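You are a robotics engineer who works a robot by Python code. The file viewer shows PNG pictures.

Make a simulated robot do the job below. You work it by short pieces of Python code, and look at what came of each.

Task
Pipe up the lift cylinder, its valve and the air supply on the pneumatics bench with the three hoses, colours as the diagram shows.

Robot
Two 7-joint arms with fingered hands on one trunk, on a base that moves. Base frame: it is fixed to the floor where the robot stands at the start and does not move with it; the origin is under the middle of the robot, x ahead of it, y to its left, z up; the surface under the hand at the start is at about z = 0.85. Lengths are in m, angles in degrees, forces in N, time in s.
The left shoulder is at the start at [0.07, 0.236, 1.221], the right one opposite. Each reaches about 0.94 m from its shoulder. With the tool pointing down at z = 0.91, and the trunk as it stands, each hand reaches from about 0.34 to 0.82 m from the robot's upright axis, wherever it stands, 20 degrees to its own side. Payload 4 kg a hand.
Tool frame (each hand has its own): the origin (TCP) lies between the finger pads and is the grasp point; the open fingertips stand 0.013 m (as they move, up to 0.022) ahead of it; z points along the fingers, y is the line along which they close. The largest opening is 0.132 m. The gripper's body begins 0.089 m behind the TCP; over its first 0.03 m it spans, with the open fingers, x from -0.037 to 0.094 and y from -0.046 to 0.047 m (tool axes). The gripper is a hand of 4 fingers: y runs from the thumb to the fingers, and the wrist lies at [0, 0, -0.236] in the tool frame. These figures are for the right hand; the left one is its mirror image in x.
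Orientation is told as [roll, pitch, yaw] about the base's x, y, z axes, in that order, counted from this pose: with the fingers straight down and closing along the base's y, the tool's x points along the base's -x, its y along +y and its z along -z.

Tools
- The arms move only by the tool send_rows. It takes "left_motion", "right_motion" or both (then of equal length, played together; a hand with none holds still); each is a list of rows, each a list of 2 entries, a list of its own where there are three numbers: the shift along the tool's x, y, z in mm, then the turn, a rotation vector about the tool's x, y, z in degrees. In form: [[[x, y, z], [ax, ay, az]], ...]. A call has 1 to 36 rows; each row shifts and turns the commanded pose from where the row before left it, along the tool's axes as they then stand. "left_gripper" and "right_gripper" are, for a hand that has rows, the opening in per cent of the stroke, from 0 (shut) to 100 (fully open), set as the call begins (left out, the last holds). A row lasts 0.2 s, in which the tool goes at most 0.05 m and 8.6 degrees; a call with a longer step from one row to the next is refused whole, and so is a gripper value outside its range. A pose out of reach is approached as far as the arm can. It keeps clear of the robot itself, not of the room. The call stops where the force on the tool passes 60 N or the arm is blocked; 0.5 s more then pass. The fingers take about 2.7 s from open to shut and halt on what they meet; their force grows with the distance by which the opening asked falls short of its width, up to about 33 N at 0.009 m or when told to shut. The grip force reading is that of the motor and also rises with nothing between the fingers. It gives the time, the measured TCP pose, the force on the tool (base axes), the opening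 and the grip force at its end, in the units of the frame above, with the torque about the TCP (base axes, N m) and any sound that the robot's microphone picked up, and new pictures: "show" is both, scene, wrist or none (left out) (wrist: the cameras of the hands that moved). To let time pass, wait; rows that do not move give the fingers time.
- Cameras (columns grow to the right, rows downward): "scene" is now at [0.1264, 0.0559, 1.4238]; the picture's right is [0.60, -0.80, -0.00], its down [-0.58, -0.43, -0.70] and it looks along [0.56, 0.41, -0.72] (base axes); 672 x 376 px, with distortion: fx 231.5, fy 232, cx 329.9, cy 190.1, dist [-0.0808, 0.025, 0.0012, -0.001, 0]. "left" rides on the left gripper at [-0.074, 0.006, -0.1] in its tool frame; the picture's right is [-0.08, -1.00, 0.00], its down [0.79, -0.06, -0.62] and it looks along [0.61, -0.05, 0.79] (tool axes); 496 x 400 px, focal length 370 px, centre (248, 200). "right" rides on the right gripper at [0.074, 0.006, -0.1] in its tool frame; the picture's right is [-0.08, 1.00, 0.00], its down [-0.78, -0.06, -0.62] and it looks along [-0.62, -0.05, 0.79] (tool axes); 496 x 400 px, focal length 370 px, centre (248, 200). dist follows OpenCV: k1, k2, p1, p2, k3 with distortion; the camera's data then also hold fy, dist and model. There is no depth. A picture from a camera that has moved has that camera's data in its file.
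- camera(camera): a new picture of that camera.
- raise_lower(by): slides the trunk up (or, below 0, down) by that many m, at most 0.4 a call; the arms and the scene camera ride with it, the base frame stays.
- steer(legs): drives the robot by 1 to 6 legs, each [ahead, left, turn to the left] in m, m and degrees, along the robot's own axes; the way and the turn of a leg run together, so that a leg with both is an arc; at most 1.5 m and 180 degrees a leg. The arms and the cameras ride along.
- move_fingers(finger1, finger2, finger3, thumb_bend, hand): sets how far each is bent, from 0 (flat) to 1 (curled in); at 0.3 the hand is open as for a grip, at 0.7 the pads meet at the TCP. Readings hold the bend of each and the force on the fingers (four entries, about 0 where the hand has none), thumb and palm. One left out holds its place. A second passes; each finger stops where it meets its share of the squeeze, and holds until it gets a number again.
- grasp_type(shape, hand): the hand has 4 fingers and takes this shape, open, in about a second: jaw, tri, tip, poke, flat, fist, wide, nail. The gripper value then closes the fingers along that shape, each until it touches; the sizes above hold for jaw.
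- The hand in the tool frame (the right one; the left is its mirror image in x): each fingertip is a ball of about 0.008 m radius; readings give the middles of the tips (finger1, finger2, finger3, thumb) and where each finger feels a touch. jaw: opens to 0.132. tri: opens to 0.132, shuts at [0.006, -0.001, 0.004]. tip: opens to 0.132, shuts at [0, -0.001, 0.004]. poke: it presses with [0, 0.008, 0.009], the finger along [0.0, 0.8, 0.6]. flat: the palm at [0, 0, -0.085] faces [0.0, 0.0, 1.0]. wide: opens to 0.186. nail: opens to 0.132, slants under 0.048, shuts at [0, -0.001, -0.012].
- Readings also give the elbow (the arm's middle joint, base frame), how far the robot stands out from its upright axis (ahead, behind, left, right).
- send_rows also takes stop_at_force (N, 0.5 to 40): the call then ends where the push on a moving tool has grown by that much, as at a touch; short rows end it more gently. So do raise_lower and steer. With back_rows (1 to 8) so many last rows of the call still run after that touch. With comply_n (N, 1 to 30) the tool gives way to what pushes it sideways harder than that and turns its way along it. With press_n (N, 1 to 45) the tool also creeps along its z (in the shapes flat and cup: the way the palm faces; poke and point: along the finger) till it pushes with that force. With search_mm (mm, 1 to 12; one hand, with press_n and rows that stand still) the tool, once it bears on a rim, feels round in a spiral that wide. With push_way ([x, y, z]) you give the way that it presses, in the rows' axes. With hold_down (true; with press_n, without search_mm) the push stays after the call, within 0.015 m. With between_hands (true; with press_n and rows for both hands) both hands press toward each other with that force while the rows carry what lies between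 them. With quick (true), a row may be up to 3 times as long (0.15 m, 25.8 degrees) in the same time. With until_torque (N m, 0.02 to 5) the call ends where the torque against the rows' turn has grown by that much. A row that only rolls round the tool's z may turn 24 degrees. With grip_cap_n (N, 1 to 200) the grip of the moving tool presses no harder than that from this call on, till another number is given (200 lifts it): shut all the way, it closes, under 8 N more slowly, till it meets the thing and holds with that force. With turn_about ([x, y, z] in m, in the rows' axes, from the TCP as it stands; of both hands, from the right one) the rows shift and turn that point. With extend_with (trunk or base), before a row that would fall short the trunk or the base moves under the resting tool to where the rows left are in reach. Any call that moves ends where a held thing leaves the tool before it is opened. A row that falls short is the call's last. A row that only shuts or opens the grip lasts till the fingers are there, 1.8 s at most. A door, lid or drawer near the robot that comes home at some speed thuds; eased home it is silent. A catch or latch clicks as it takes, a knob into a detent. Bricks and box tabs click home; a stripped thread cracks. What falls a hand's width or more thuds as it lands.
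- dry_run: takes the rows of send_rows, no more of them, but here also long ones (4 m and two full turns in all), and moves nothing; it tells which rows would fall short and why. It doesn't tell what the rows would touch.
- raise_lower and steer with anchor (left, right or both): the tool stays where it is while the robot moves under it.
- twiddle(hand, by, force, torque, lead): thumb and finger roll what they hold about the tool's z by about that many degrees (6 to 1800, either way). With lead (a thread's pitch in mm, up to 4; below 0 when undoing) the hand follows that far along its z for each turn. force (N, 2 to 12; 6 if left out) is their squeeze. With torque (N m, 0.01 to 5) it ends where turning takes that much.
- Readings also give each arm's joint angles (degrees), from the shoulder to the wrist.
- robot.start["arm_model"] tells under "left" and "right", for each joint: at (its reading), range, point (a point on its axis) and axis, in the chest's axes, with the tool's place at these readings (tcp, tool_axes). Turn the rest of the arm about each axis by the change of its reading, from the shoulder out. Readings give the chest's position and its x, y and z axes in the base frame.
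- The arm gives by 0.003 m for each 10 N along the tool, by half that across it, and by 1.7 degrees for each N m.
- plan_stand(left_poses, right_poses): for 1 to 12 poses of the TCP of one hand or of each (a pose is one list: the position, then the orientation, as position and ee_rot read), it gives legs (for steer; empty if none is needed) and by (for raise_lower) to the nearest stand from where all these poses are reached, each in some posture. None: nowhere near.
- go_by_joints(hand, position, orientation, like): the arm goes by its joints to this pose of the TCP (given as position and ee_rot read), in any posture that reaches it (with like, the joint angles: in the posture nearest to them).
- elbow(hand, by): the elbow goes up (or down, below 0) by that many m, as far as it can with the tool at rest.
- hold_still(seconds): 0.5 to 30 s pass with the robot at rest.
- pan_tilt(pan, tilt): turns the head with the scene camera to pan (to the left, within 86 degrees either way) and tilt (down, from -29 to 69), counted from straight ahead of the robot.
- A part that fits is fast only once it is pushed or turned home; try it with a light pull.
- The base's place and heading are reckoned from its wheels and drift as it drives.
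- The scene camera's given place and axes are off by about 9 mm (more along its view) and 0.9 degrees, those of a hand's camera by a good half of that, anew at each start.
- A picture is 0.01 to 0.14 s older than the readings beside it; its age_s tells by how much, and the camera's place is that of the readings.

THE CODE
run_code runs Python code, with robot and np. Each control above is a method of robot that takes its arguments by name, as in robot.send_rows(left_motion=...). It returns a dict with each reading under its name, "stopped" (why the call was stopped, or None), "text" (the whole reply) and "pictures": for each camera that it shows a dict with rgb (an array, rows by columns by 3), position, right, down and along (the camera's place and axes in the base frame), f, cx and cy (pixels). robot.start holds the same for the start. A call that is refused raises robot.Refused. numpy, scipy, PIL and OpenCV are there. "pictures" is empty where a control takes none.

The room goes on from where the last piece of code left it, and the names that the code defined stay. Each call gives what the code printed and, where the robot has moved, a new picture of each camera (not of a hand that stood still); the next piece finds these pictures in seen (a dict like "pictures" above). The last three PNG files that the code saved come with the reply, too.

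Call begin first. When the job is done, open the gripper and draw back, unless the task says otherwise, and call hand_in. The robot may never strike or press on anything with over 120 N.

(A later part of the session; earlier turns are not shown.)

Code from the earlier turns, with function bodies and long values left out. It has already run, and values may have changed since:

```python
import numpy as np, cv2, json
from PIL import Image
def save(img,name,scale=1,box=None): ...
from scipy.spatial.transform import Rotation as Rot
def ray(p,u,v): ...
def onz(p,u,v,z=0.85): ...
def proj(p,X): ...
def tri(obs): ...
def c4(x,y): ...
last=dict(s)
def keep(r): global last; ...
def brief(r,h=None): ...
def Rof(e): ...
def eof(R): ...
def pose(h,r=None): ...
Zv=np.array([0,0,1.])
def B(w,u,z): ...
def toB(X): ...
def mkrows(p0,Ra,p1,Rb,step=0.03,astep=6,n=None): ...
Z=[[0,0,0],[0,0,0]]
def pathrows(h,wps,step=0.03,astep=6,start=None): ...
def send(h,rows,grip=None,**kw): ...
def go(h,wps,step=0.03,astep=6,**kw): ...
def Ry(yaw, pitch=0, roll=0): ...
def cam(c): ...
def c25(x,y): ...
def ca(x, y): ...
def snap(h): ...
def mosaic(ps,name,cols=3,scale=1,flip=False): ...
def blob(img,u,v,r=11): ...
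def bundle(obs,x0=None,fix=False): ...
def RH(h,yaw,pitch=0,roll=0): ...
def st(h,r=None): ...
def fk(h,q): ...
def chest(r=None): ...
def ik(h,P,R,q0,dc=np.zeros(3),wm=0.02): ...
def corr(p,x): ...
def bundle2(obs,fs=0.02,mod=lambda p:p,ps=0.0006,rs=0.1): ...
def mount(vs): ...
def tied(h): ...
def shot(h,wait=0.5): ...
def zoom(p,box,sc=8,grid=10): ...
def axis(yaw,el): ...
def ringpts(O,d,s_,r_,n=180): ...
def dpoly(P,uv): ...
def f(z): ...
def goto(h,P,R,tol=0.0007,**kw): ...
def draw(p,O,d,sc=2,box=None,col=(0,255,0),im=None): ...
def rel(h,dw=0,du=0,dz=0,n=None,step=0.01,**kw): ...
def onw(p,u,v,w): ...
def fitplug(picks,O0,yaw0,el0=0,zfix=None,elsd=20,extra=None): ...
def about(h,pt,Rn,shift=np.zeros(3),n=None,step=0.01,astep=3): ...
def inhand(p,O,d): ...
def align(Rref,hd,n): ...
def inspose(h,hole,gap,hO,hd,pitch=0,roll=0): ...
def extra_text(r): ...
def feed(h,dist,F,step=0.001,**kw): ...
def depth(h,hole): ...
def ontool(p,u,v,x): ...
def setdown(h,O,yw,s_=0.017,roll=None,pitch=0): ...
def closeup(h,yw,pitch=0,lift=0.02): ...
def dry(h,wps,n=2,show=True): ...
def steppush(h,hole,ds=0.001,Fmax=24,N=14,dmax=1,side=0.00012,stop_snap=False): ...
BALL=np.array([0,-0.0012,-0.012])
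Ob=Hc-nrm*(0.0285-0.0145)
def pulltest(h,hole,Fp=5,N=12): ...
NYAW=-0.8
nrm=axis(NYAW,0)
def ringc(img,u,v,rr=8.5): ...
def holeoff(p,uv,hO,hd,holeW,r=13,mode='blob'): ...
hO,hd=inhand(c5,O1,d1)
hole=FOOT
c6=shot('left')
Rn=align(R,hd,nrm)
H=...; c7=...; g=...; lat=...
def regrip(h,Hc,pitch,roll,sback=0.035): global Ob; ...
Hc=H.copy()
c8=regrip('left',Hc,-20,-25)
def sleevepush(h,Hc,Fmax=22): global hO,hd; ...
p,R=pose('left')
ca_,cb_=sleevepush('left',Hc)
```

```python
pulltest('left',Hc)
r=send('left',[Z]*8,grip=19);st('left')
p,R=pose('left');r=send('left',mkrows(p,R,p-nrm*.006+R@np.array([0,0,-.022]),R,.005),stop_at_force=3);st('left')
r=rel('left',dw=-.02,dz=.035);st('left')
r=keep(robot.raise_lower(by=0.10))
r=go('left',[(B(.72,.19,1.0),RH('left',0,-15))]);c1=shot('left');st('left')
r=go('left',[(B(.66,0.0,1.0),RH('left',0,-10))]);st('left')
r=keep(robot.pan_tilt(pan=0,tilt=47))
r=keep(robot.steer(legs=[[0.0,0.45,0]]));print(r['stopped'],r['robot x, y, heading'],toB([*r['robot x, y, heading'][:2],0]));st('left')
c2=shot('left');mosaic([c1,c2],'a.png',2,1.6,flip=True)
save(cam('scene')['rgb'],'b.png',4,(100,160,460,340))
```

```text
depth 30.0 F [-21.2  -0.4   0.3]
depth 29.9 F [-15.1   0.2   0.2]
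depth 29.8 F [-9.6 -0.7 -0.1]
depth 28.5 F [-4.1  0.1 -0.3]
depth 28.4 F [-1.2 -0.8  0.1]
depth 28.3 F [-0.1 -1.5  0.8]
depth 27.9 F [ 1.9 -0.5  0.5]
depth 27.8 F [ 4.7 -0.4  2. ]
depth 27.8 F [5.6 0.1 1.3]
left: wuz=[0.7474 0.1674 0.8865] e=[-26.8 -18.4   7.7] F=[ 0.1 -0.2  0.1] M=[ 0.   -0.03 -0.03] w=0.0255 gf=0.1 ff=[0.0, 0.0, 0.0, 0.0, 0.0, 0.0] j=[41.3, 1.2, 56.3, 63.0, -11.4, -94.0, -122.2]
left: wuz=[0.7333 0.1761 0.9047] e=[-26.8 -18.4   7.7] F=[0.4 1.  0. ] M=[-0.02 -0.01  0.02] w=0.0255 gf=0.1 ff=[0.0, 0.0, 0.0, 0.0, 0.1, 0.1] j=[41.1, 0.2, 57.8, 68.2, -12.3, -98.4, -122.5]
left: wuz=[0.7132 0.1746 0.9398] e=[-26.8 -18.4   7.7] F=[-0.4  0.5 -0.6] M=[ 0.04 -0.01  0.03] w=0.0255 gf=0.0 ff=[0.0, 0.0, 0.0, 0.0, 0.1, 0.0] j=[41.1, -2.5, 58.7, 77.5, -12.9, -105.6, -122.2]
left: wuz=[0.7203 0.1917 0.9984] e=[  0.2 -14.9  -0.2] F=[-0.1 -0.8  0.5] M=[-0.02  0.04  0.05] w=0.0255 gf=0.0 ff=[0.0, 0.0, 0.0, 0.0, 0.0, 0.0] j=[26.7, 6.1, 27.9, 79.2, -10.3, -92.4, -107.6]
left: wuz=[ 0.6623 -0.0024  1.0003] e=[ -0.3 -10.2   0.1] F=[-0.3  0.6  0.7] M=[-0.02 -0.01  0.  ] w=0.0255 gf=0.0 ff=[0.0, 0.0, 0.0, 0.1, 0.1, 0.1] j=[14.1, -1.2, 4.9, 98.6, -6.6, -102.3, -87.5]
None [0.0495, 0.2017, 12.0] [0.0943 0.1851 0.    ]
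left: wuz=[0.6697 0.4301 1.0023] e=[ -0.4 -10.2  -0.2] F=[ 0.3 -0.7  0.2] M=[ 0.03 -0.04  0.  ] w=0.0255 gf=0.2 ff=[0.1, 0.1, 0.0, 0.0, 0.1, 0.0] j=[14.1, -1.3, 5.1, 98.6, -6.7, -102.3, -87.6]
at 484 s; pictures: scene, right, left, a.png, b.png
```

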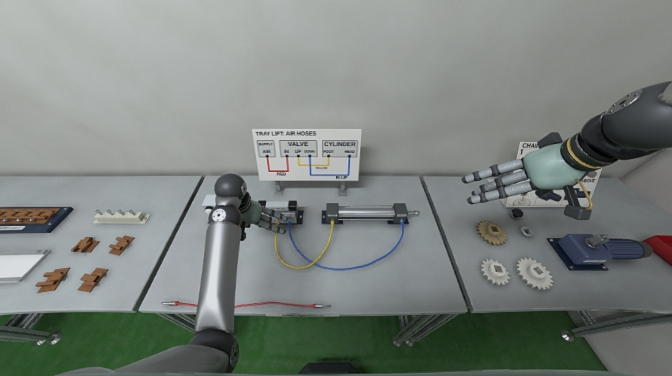

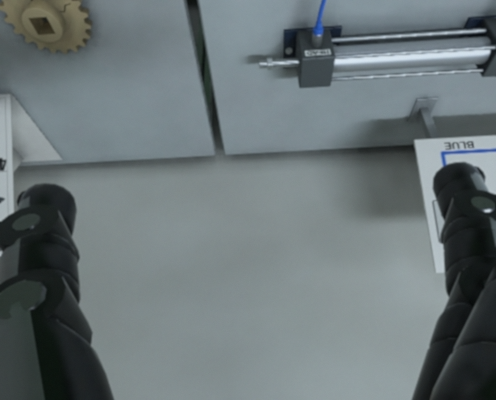

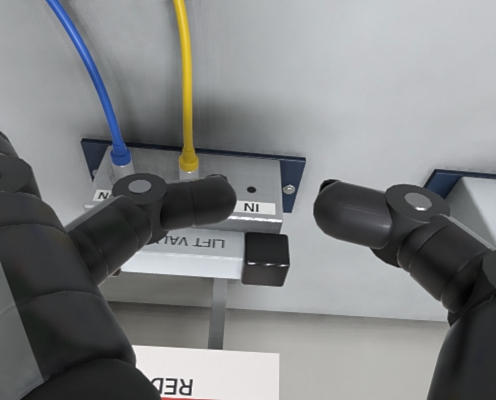

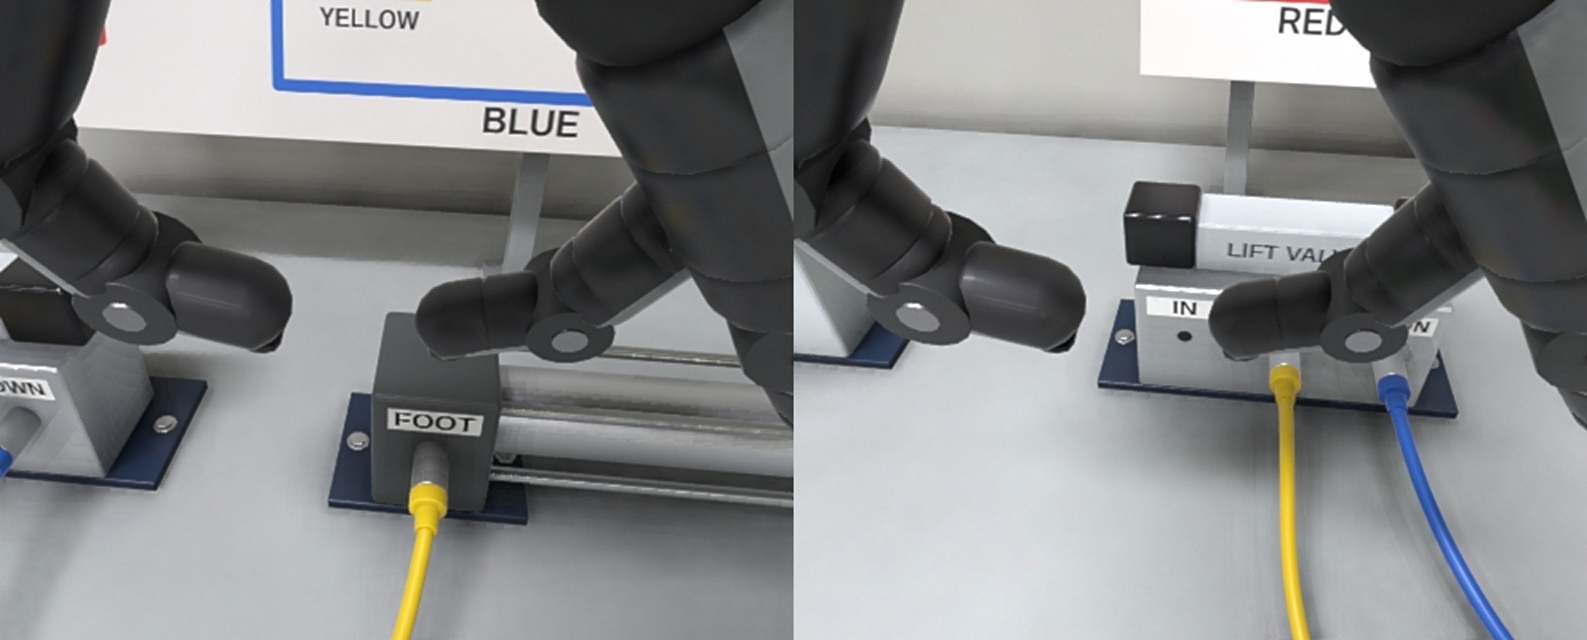

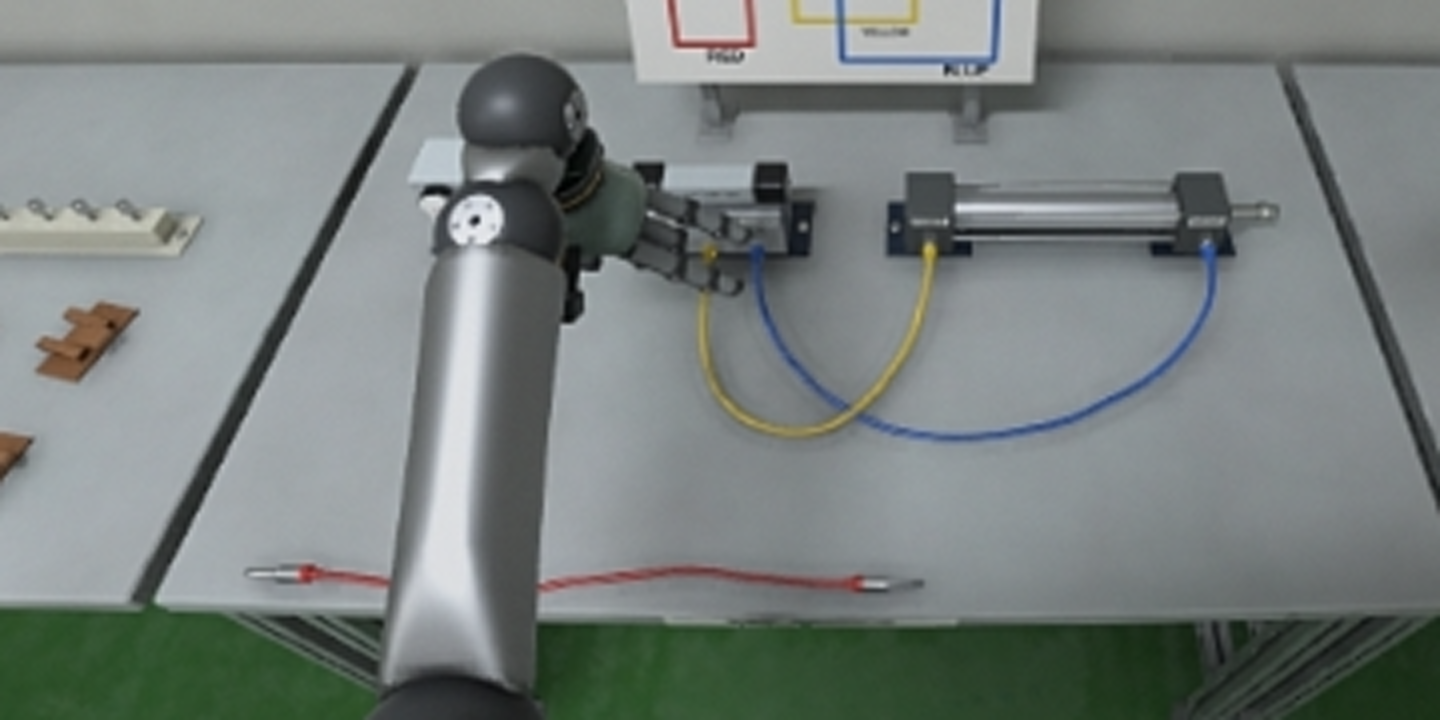

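```python
r=send('left',[Z]*6,grip=70)
vI=[]
plan=[((.72,.445,.94),(0,-25,0)),((.73,.41,.95),(35,-25,0)),((.73,.475,.94),(-35,-25,0)),((.70,.54,.96),(0,-25,0)),((.70,.645,.93),(0,-28,0)),((.71,.60,.94),(35,-28,0)),((.71,.68,.94),(-25,-28,0)),((.68,.645,.99),(0,-15,0))]
if dry('left',[(B(*p_),RH('left',*e)) for p_,e in plan],3):
    for p_,e in plan:
        r=go('left',[(B(*p_),RH('left',*e))]);vI.append(shot('left',.6));st('left')
    mosaic(vI,'a.png')
```

```text
every row is in reach
left: wuz=[0.7207 0.4451 0.9402] e=[ -0.  -25.1   0.1] F=[-0.8 -0.8 -0.6] M=[-0.02  0.01 -0.02] w=0.0908 gf=0.1 ff=[0.0, 0.0, 0.0, 0.0, 0.1, 0.1] j=[10.2, 1.0, 5.4, 90.4, -7.2, -75.3, -87.0]
left: wuz=[0.7288 0.4114 0.9475] e=[  0.2 -25.1  34.5] F=[0.4 0.4 0.8] M=[0.02 0.01 0.02] w=0.0908 gf=0.0 ff=[0.0, 0.0, 0.0, 0.0, 0.0, 0.1] j=[19.9, 11.6, -27.8, 83.8, 26.9, -83.6, -55.7]
left: wuz=[0.732  0.4746 0.9417] e=[ -0.4 -25.3 -34.5] F=[ 1.3 -0.2  0.1] M=[-0.03  0.03  0.  ] w=0.0908 gf=0.1 ff=[0.1, 0.0, 0.0, 0.1, 0.1, 0.0] j=[23.3, -6.5, 36.6, 78.5, -41.2, -82.5, -116.4]
left: wuz=[0.6975 0.5391 0.9591] e=[  0.2 -24.7  -0.3] F=[0.1 0.1 0.1] M=[0.   0.01 0.03] w=0.0908 gf=0.1 ff=[0.0, 0.0, 0.0, 0.0, 0.1, 0.1] j=[11.6, -1.9, 25.1, 93.7, -20.8, -80.0, -93.6]
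left: wuz=[0.7006 0.644  0.9317] e=[ -0.1 -28.    0.1] F=[ 0.1 -0.4  0.1] M=[ 0.04 -0.02  0.01] w=0.0908 gf=0.1 ff=[0.0, 0.0, 0.0, 0.1, 0.0, 0.1] j=[17.0, 1.8, 41.4, 81.6, -28.1, -72.1, -102.6]
left: wuz=[0.7085 0.601  0.9406] e=[  0.3 -28.2  35. ] F=[0.  0.6 0.8] M=[0.01 0.02 0.  ] w=0.0908 gf=0.0 ff=[0.1, 0.1, 0.0, 0.0, 0.1, 0.0] j=[10.7, 10.6, 3.8, 86.5, 18.5, -73.2, -76.4]
left: wuz=[0.7113 0.6815 0.9371] e=[ -0.1 -28.3 -24.9] F=[ 0.3 -0.8 -0.7] M=[-0.    0.03 -0.03] w=0.0908 gf=0.2 ff=[0.0, 0.0, 0.1, 0.1, 0.1, 0.0] j=[29.5, 10.8, 55.3, 61.5, -49.2, -77.2, -119.7]
left: wuz=[0.6789 0.644  0.9932] e=[ -0.  -14.8   0.2] F=[ 0.5  0.3 -0.2] M=[-0.05  0.02 -0.01] w=0.0908 gf=0.1 ff=[0.0, 0.0, 0.1, 0.0, 0.0, 0.0] j=[23.4, 3.7, 40.1, 85.5, -35.0, -95.0, -94.1]
at 506 s; pictures: scene, left, a.png
```

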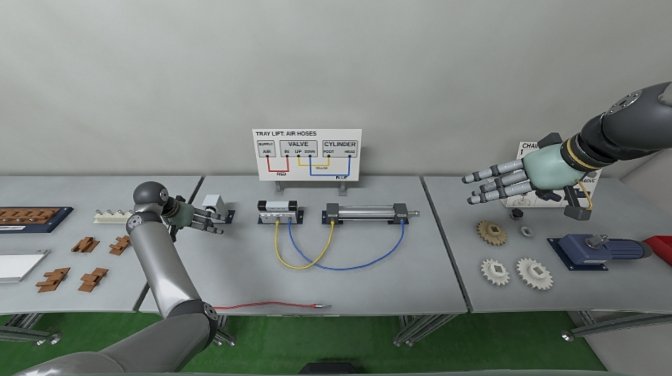

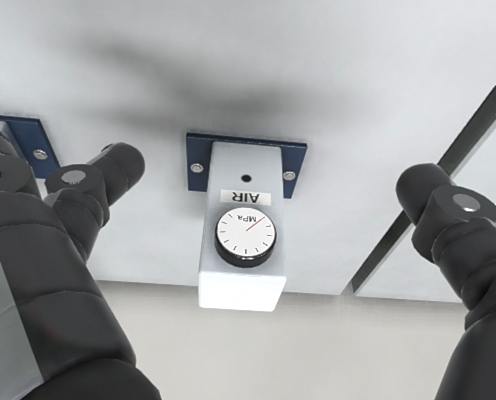

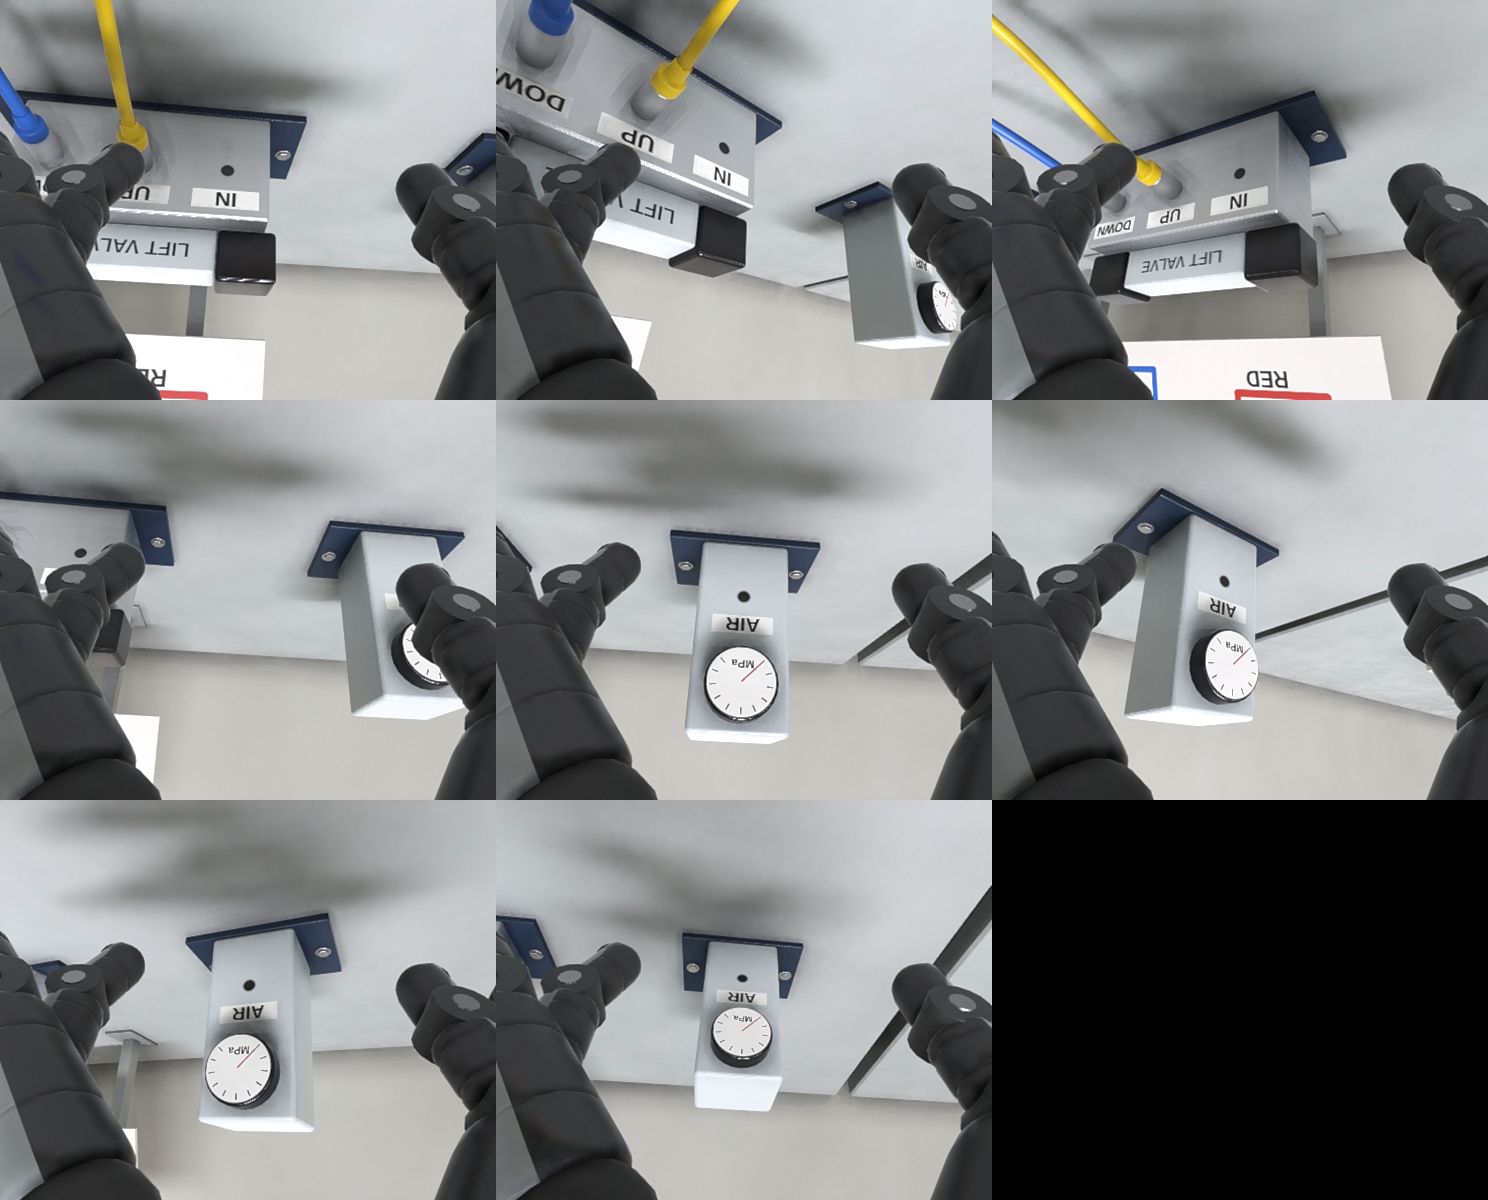

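```python
gs=[(227,171),(724,148),(1240,174),(80,553),(744,596),(1224,581),(249,985),(742,978)]
ob=[]
for p,(u,v) in zip(vI,gs):
    b=blob(p['rgb'],u%496,v%400,9);ob.append((p,b[0],b[1]))
IN,e=tri(ob[:4]);print('IN',toB(IN),e)
AIR,e=tri(ob[4:]);print('AIR',toB(AIR),e)
dd=toB(AIR-IN);print('normal yaw',-np.degrees(np.arctan2(dd[0],dd[1])))
print('gauge',toB(tri([(vI[4],741-496,682-400),(vI[5],1233-992,665-400),(vI[6],238,1068-800),(vI[7],742-496,1030-800)])[0]))
print('top corners',toB(onw(vI[4],686-496,729-400,toB(AIR)[0])),toB(onw(vI[4],788-496,734-400,toB(AIR)[0])))
S=seen['scene'];print(toB(onz(cam('scene'),315,306,.857)))
wps=[(B(.58,.68,.99),RH('left',40,0)),(B(.455,.69,.95),RH('left',90,0)),(B(.455,.69,.90),RH('left',90,0))]
if dry('left',wps+[(B(.455,.69,.846),RH('left',90,0,-4))],4):
    r=go('left',wps[:2],grip=18);r=send('left',[Z]*3);st('left');c2=shot('left')
```

```text
IN [0.7858 0.4291 0.8946] [[1.5, -1.7], [-1.4, 1.6], [-2.2, -1.7], [0.7, 1.9]]
AIR [0.7895 0.6411 0.8954] [[1.3, -0.8], [-0.7, 0.2], [-0.7, 0.9], [0.1, -0.3]]
normal yaw -0.9894388458197579
gauge [0.7773 0.6415 0.95  ]
top corners [0.7895 0.6135 0.9741] [0.7895 0.667  0.9742]
[0.4649 0.2289 0.857 ]
every row is in reach
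left: wuz=[0.4571 0.6918 0.948 ] e=[ 0.  -0.1 89.8] F=[-0.   0.7 -0.4] M=[-0.01  0.02 -0.01] w=0.0233 gf=0.0 ff=[0.1, 0.0, 0.1, 0.0, 0.0, 0.0] j=[1.1, 1.0, 44.4, 105.6, -0.3, -106.8, -43.3]
at 511 s; pictures: scene, left
```

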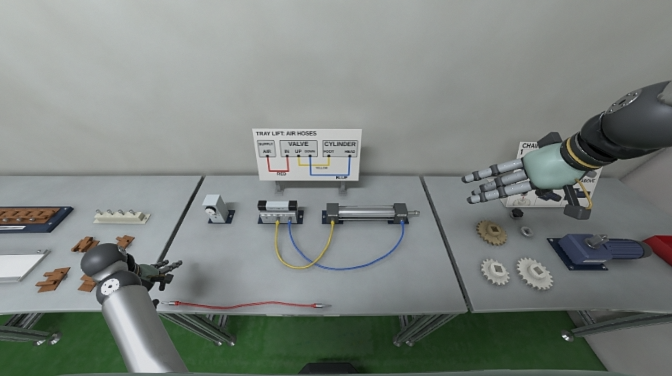

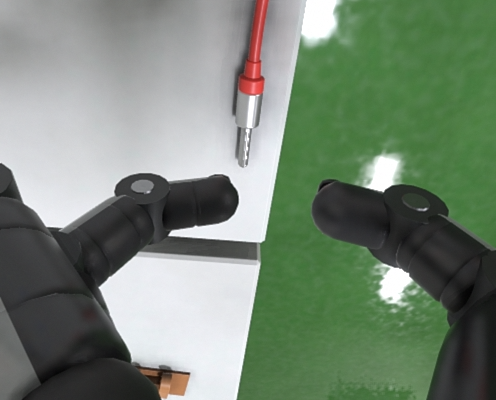

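```python
NYAW=-1.0;nrm=axis(NYAW,0)
A_=toB(onz(c2,251,85,.858));B_=toB(onz(c2,243,163,.858));print(A_,B_,'edge',toB(onz(c2,292,85,.851)),toB(onz(c2,267,238,.851)))
y0=np.degrees(np.arctan2(*(B_-A_)[[1,0]]));print(y0)
r=go('left',[(B(A_[0],A_[1],.90),RH('left',y0,0))],step=.015,grip=15);r=send('left',[Z]*6);st('left');a=shot('left');print(last['left_fingertips'])
Image.fromarray(zoom(a,(220,50,360,230),6)).save('a.png')
```

```text
[0.4638 0.6907 0.858 ] [0.4648 0.7407 0.858 ] edge [0.4406 0.6916 0.851 ] [0.4419 0.8104 0.851 ]
88.88420963485547
left: wuz=[0.4631 0.6899 0.8979] e=[ 0.   0.2 88.7] F=[ 0.5 -0.9 -0.9] M=[ 0.02 -0.01  0.  ] w=0.0193 gf=0.0 ff=[0.0, 0.1, 0.0, 0.0, 0.0, 0.1] j=[1.2, 0.7, 44.1, 97.9, -0.7, -99.4, -43.5]
[[-0.0226, 0.1035, -0.0131], [-0.0003, 0.0181, -0.0117], [0.0227, 0.1031, -0.0126], [0.0008, -0.0199, -0.013]]
at 515 s; pictures: scene, left, a.png
```

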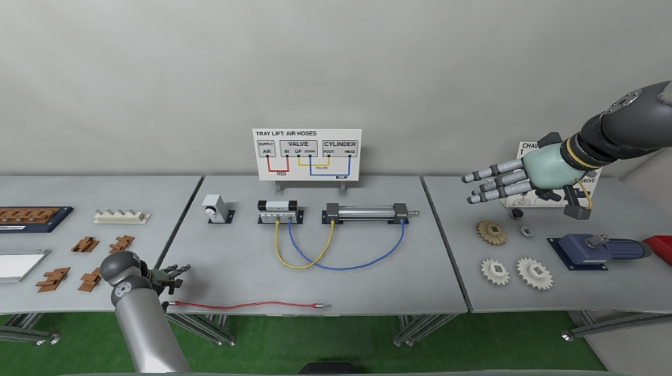

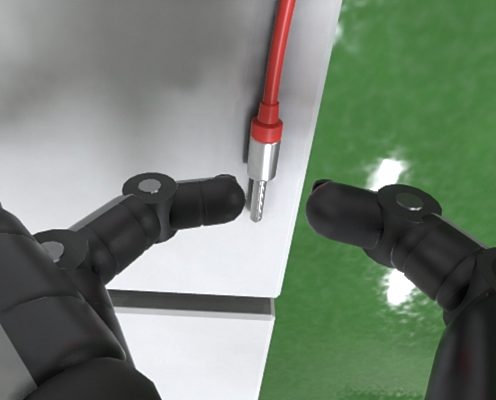

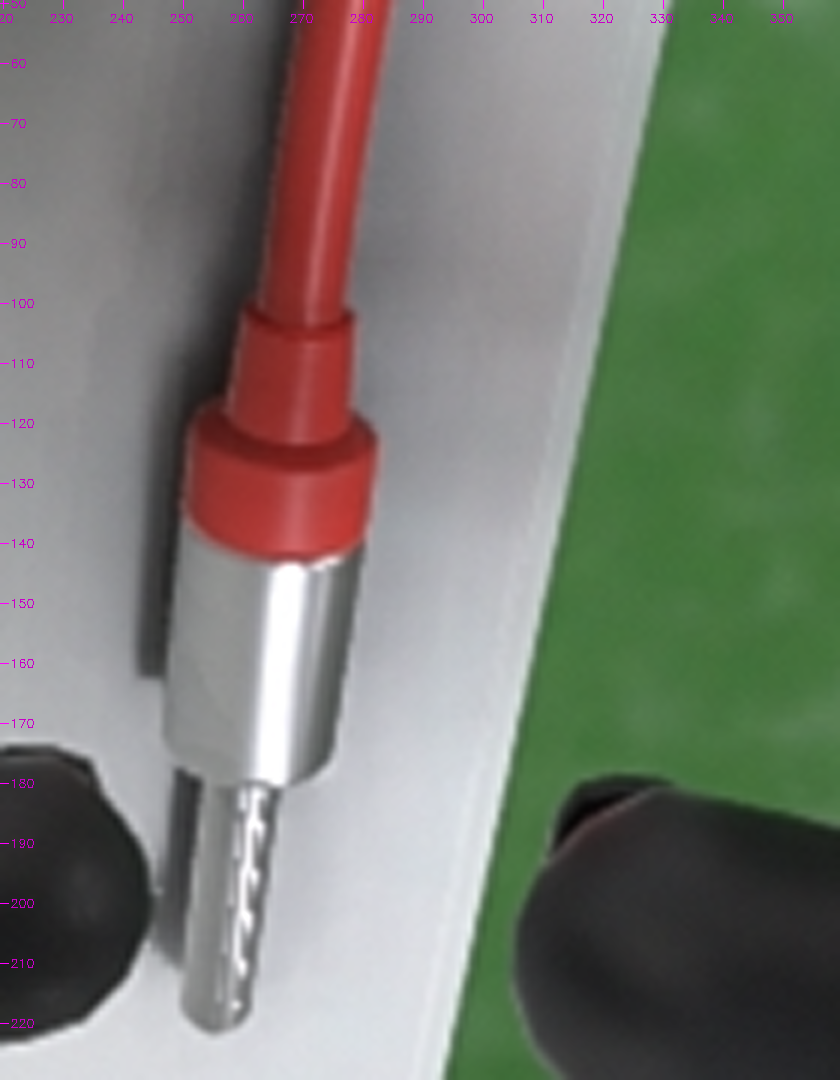

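```python
pk=dict(tp=[(249.7,216),(261.3,217),(255.3,221.7)],bf=[(246.7,171),(275.3,173.5),(261,180.7)],cf=[(250.3,134),(281,137),(266,143.3)],cr=[(251,121),(282.5,123.5),(266.5,128),(256,116.3),(278,118.3)])
O,d,yw,el=fitplug([(a,pk)],onz(a,261,172,.858),89,0,zfix=.8578,elsd=1)
R=RH('left',yw,0,0);P=O-0.015*d-R@np.array([0,-0.0012,-0.011])
r=go('left',[(P+[0,0,.013],R)],step=.012);c1=shot('left');st('left')
print(inhand(c1,O,d))
Image.fromarray(np.hstack([zoom(c1,(210,110,350,300),5),draw(c1,O,d,5,(210,110,350,300))])).save('a.png')
```

```text
plug [0.4639 0.712  0.8574] yaw 88.8 el 0.0 rms 0.42 sd [0.2 0.4 0.7 0.2 0.5]
left: wuz=[0.4652 0.6972 0.8612] e=[-0.3 -0.2 88.9] F=[-0.3 -0.1  0.5] M=[-0.02  0.   -0.01] w=0.0193 gf=0.0 ff=[0.0, 0.1, 0.0, 0.0, 0.0, 0.0] j=[1.4, 1.1, 44.5, 91.4, -0.9, -92.8, -43.7]
(array([ 0.0148, -0.0016,  0.0038]), array([1.    , 0.002 , 0.0032]))
at 516 s; pictures: scene, left, a.png
```

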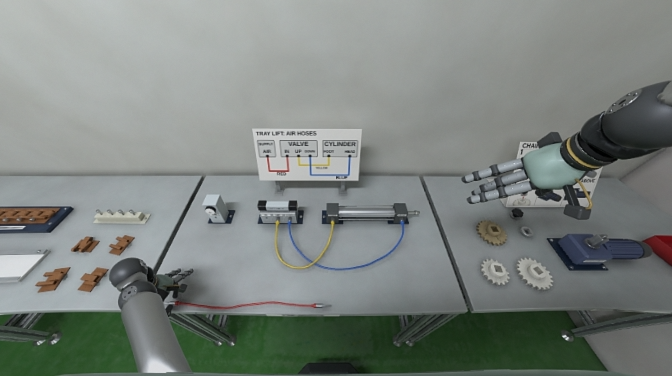

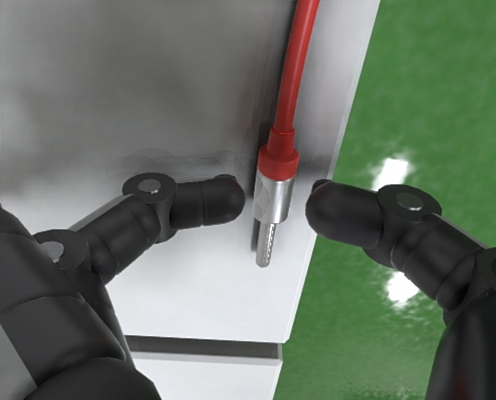

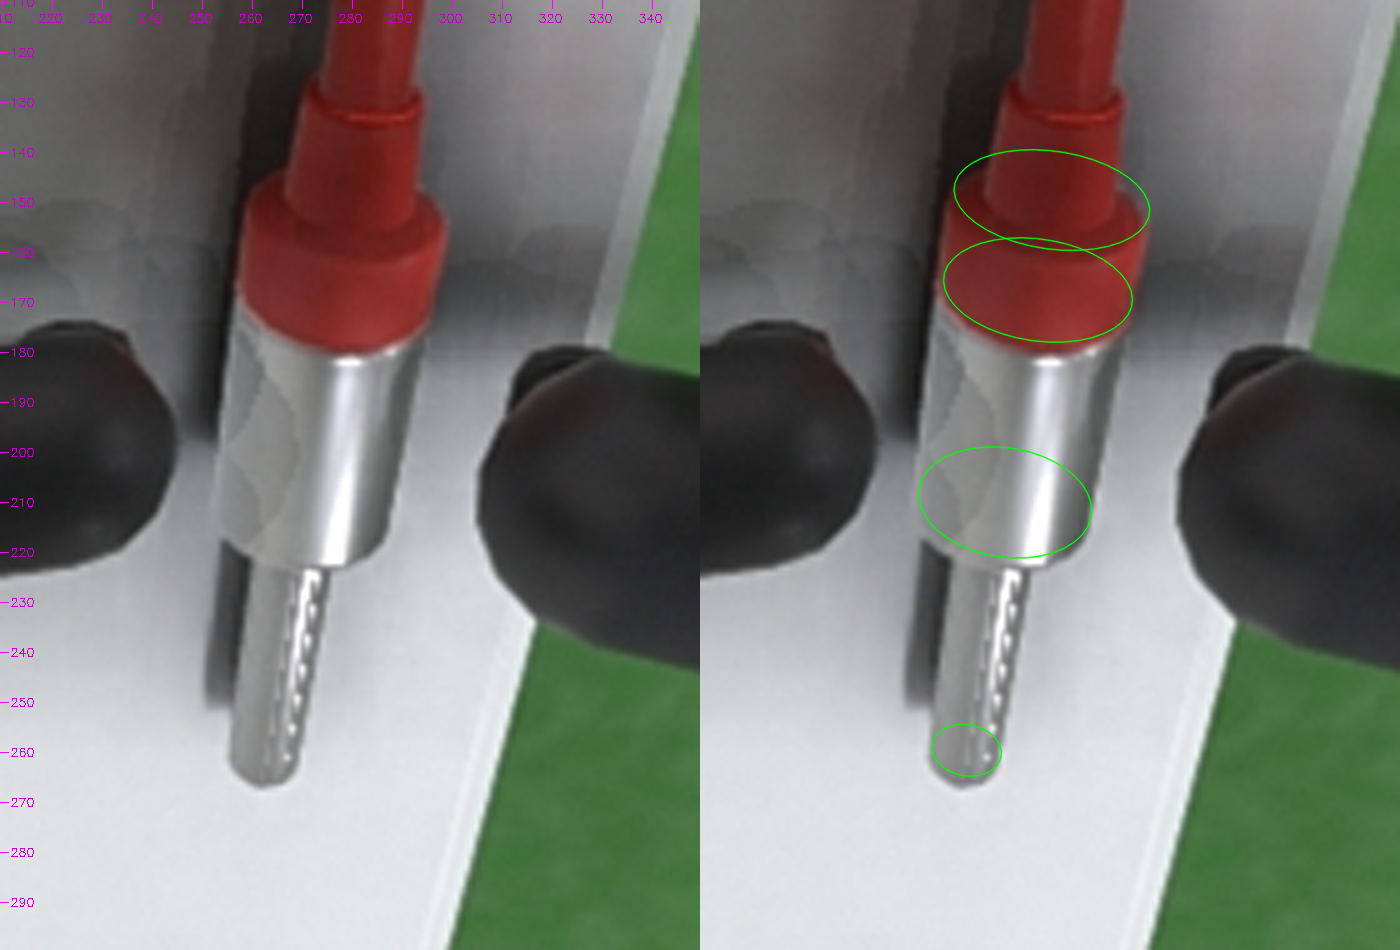

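```python
def down(h,dist=0.018):
    p,R=pose(h);send(h,mkrows(p,R,p-Zv*dist,R,n=12),stop_at_force=2.0)
    r=send(h,[Z]*5,press_n=3);st(h);print(r.get(h+'_touch'));return shot(h,0)
c2=down('left')
ok=pose('left')[0][2]<0.850;print(ok)
if ok:
    c5=closeup('left',yw)
    Image.fromarray(np.hstack([draw(c2,O,d,6,(210,130,350,320)),zoom(c5,(210,130,350,320),6)])).save('a.png')
```

```text
STOP stopped in row 11 (left hand): the force on the tool changed by as much as was asked; the commanded pose now lies on the row's line, as far along as the tool got
left: wuz=[0.4655 0.697  0.8472] e=[-0.3 -0.2 89. ] F=[-0.3 -1.5  3.4] M=[0.   0.05 0.  ] w=0.0203 gf=0.0 ff=[0.0, 0.2, 0.1, 0.0, 3.1, 0.1] j=[1.5, 1.3, 44.4, 88.9, -0.9, -90.5, -43.5]
[None, None, None, [0.0, -0.0185, -0.0027]]
True
left: wuz=[0.4662 0.6976 0.8477] e=[-0.7  0.2 88.9] F=[ 1.  -0.3  3.1] M=[-0.    0.08  0.04] w=0.0206 gf=0.0 ff=[0.0, 0.0, 0.1, 0.0, 3.0, 0.0] j=[1.9, 0.9, 45.2, 88.9, -1.2, -90.5, -44.0]
left: wuz=[0.4678 0.6963 0.8474] e=[-1.4  0.1 89. ] F=[ 3.7 -0.5  3.5] M=[ 0.   -0.34  0.01] w=0.0105 gf=4.7 ff=[1.8, 3.2, 1.9, 0.1, 3.2, 0.0] j=[2.1, 0.4, 45.9, 89.2, -1.5, -90.0, -44.5]
left: wuz=[0.4661 0.6961 0.8483] e=[-3.4  0.  89. ] F=[-0.3  1.2  2.7] M=[-0.02 -0.15  0.  ] w=0.0108 gf=5.1 ff=[0.9, 3.8, 0.9, 0.0, 5.7, 0.1] j=[2.2, -1.3, 48.2, 90.4, -2.3, -88.5, -45.9]
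left: wuz=[0.4674 0.6969 0.8466] e=[-3.9 -0.2 88.8] F=[2.2 0.6 4.1] M=[ 0.02 -0.37  0.  ] w=0.0082 gf=11.9 ff=[1.5, 10.0, 2.7, 0.0, 10.0, 0.0] j=[2.3, -1.6, 48.6, 90.6, -2.5, -88.2, -46.2]
[[-0.0236, 0.0921, -0.0033], [0.0001, 0.0112, -0.0105], [0.0225, 0.0904, -0.003], [-0.0008, -0.0146, -0.0125]] [[-0.0227, 0.0908, 0.0042], [-0.0006, 0.0057, -0.0111], [0.0233, 0.0901, 0.0036], [0.0003, -0.0081, -0.012]]
left: wuz=[0.4662 0.6974 0.8651] e=[-3.4 -0.2 88.8] F=[-0.2 -0.4 -0.2] M=[ 0.03 -0.02  0.  ] w=0.0072 gf=24.9 ff=[0.0, 21.7, 0.1, 0.0, 21.9, 0.0] j=[2.1, -1.4, 48.1, 93.4, -2.4, -91.3, -45.8]
[[-0.0231, 0.0884, -0.0016], [0.0001, 0.0112, -0.0105], [0.0229, 0.0781, 0.0024], [-0.0008, -0.0146, -0.0125]] [None, [-0.0001, 0.0065, -0.011], None, [-0.0006, -0.0069, -0.0122]]
at 530 s; pictures: scene, left, a.png
```

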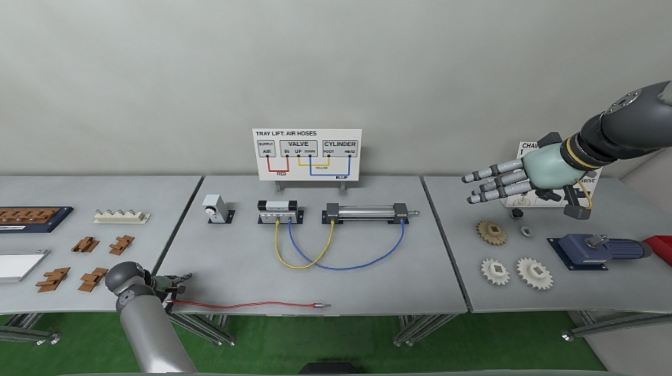

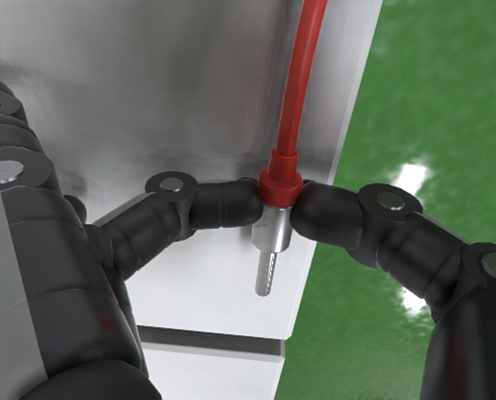

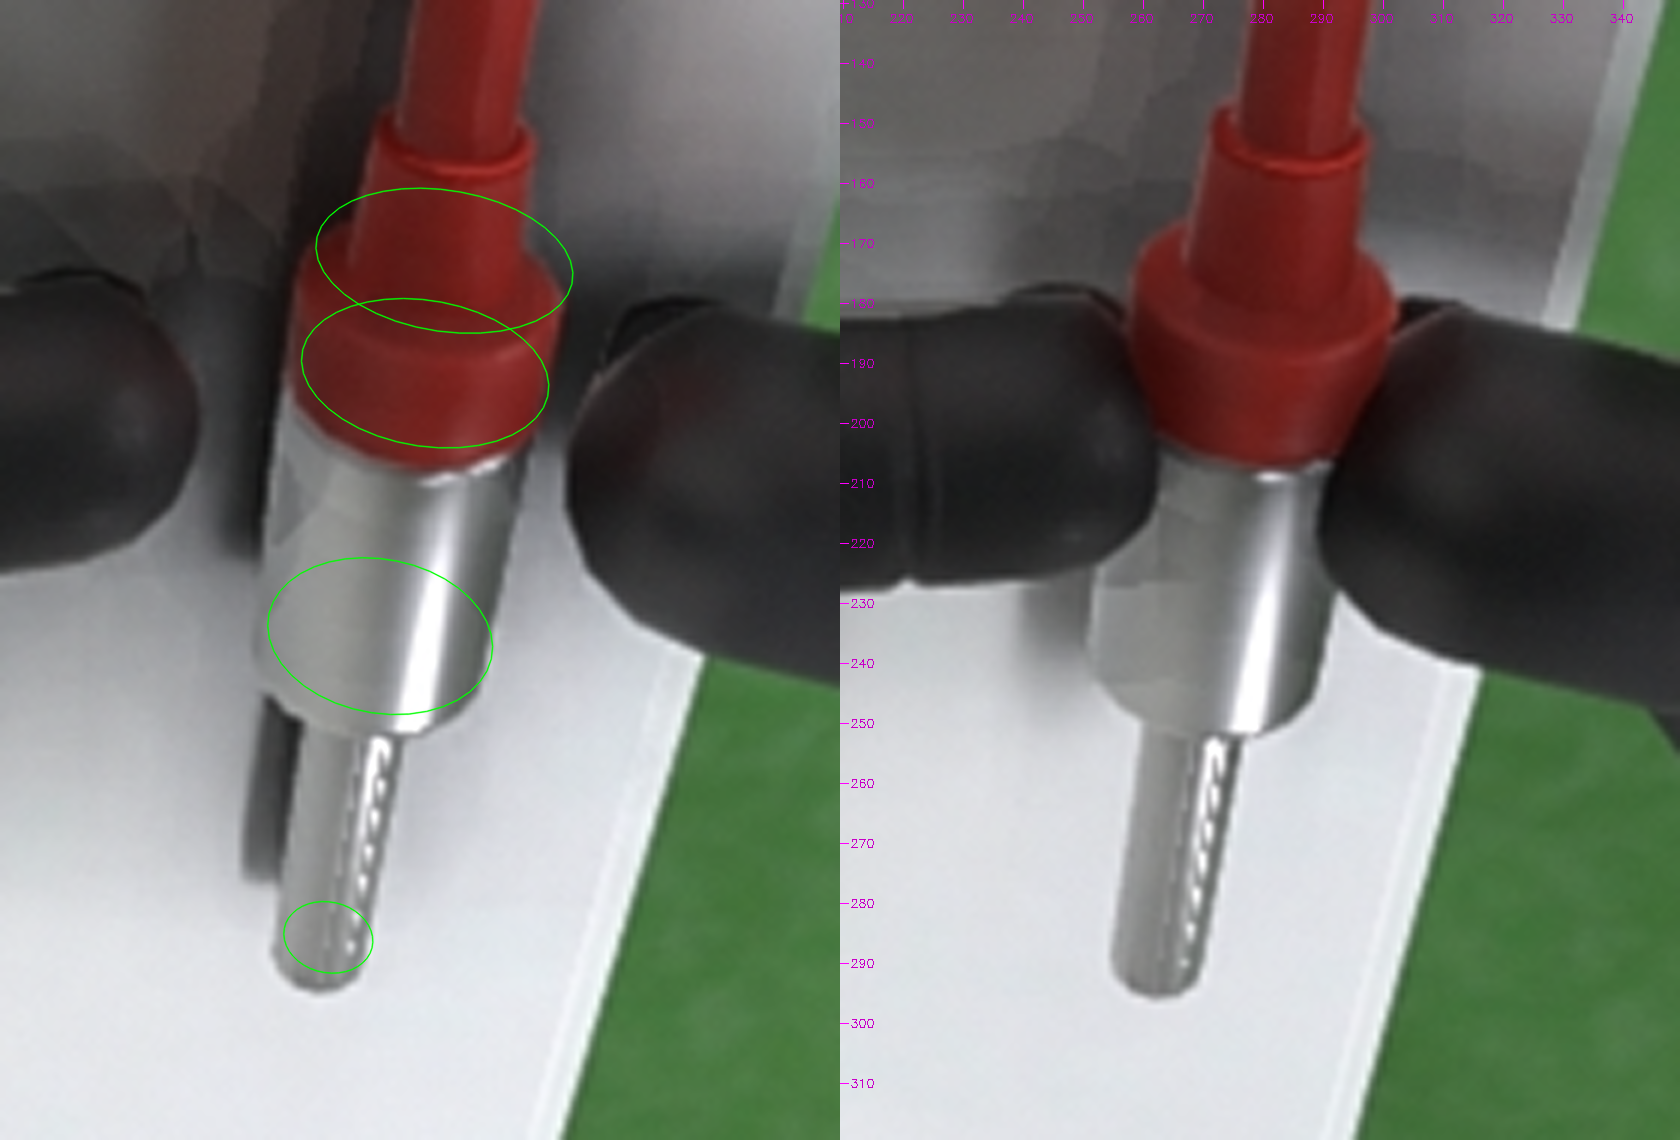

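```python
wps=[(B(.54,.715,.867),RH('left',80,0,-3.5)),(B(.63,.725,.867),RH('left',65,0,-5))]
if dry('left',wps+[(B(.63,.725,.846),RH('left',65,0,-5))],3):
    r=go('left',wps,step=.008,astep=3);st('left')
    p,R=pose('left');r=send('left',mkrows(p,R,np.r_[p[:2],0.849],R,n=10),stop_at_force=7);st('left')
    r=send('left',[Z]*8,grip=18);st('left')
    r=rel('left',dz=.05,step=.008);st('left')
    c1=shot('left')
    wps=[(B(.56,.55,.96),RH('left',10,0))]
    if dry('left',wps,4): r=go('left',wps);st('left')
    save(c1['rgb'],'a.png',1.5);S=cam('scene');save(S['rgb'],'b.png',4,(100,160,460,340))
```

```text
every row is in reach
left: wuz=[0.6301 0.7227 0.866 ] e=[-5.   0.3 65. ] F=[-0.3 -0.3 -0.3] M=[ 0.01  0.01 -0.06] w=0.0072 gf=25.2 ff=[0.1, 21.7, 0.0, 0.0, 21.8, 0.0] j=[23.2, 14.4, 38.0, 58.8, -10.5, -83.5, -53.7]
left: wuz=[0.6298 0.7229 0.8507] e=[-5.2  0.1 64.9] F=[-0.9 -0.4  2.6] M=[-0.02 -0.24 -0.03] w=0.0072 gf=24.6 ff=[0.0, 21.7, 2.9, 0.1, 21.7, 0.1] j=[23.4, 14.9, 37.7, 55.6, -10.3, -80.5, -53.8]
left: wuz=[0.6308 0.7216 0.8502] e=[-5.   0.3 65.1] F=[-0.8 -0.8 -0.3] M=[-0.   -0.01 -0.02] w=0.0245 gf=0.0 ff=[0.0, 0.0, 0.1, 0.0, 0.0, 0.0] j=[23.5, 15.0, 37.4, 55.2, -10.2, -80.5, -53.7]
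left: wuz=[0.6307 0.7239 0.8988] e=[-5.   0.3 65.1] F=[ 0.1 -0.5 -0.2] M=[ 0.02 -0.    0.02] w=0.0244 gf=0.0 ff=[0.1, 0.1, 0.0, 0.0, 0.0, 0.0] j=[23.1, 13.4, 39.0, 65.0, -11.5, -89.1, -53.2]
every row is in reach
left: wuz=[0.5611 0.5502 0.9603] e=[ 0.3 -0.2  9.6] F=[-0.6 -0.2  0.6] M=[-0.02  0.01  0.01] w=0.0244 gf=0.1 ff=[0.0, 0.1, 0.0, 0.0, 0.1, 0.0] j=[10.0, -7.0, 34.1, 102.7, -34.8, -110.2, -79.2]
at 546 s; pictures: scene, left, a.png, b.png
```

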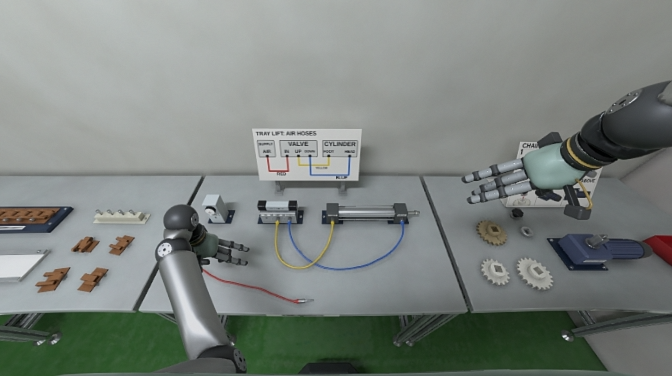

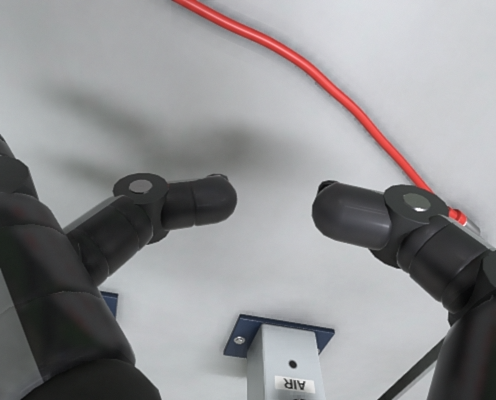

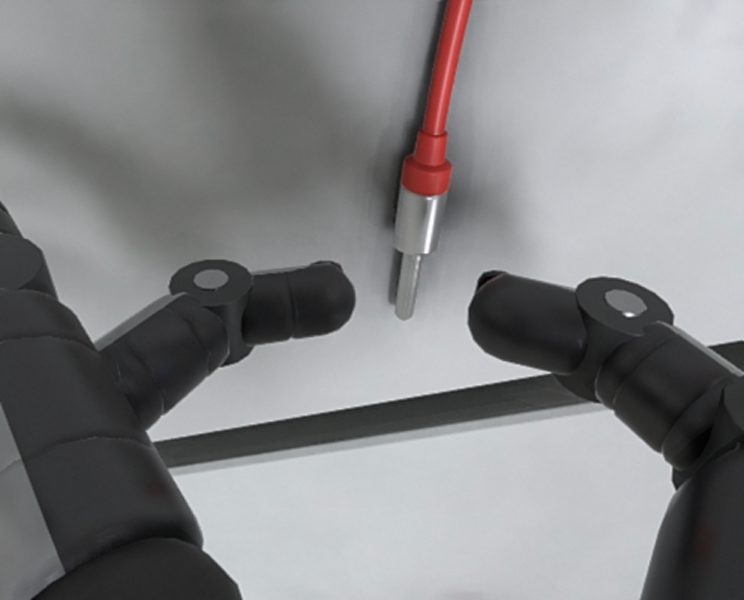

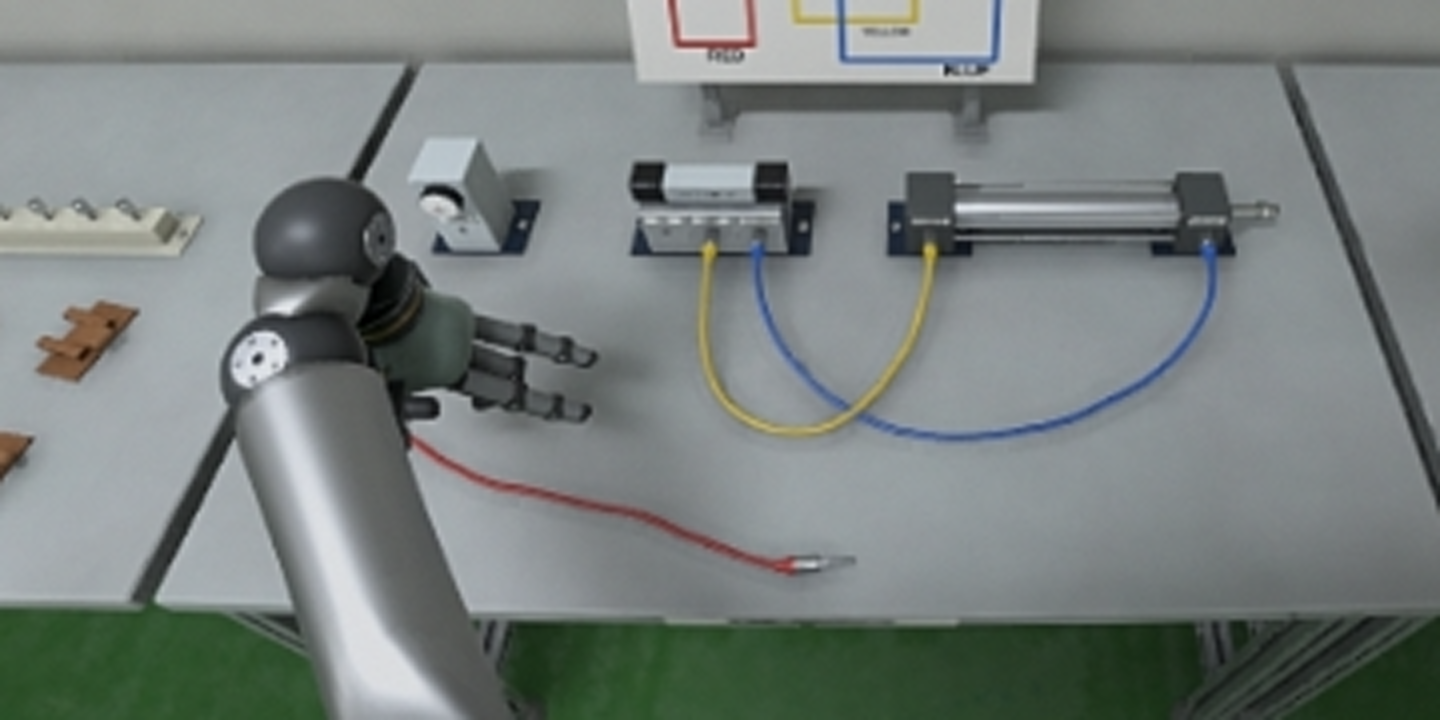

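```python
A_=toB(onz(S,297,301.3,.858));B_=toB(onz(S,313,299.7,.858));print(A_,B_)
y0=-85
wps=[(B(.53,.40,.94),RH('left',-40,0)),(B(A_[0]+.002,A_[1]-.003,.90),RH('left',y0,0))]
ok=dry('left',wps+[(B(A_[0],A_[1],.846),RH('left',y0,0,-4))],4)
if ok:
    r=go('left',wps,step=.025,grip=18);st('left');a=shot('left')
    Image.fromarray(zoom(a,(200,50,360,230),6)).save('a.png')
```

```text
[0.4797 0.2885 0.858 ] [0.4842 0.2358 0.858 ]
every row is in reach
left: wuz=[0.4783 0.285  0.9018] e=[ -0.4   0.  -85. ] F=[-1.2 -0.6 -0.1] M=[ 0.    0.02 -0.01] w=0.0244 gf=0.2 ff=[0.1, 0.0, 0.0, 0.0, 0.0, 0.0] j=[-8.4, -7.9, -6.0, 106.3, -43.8, -102.4, -125.9]
at 551 s; pictures: scene, left, a.png
```

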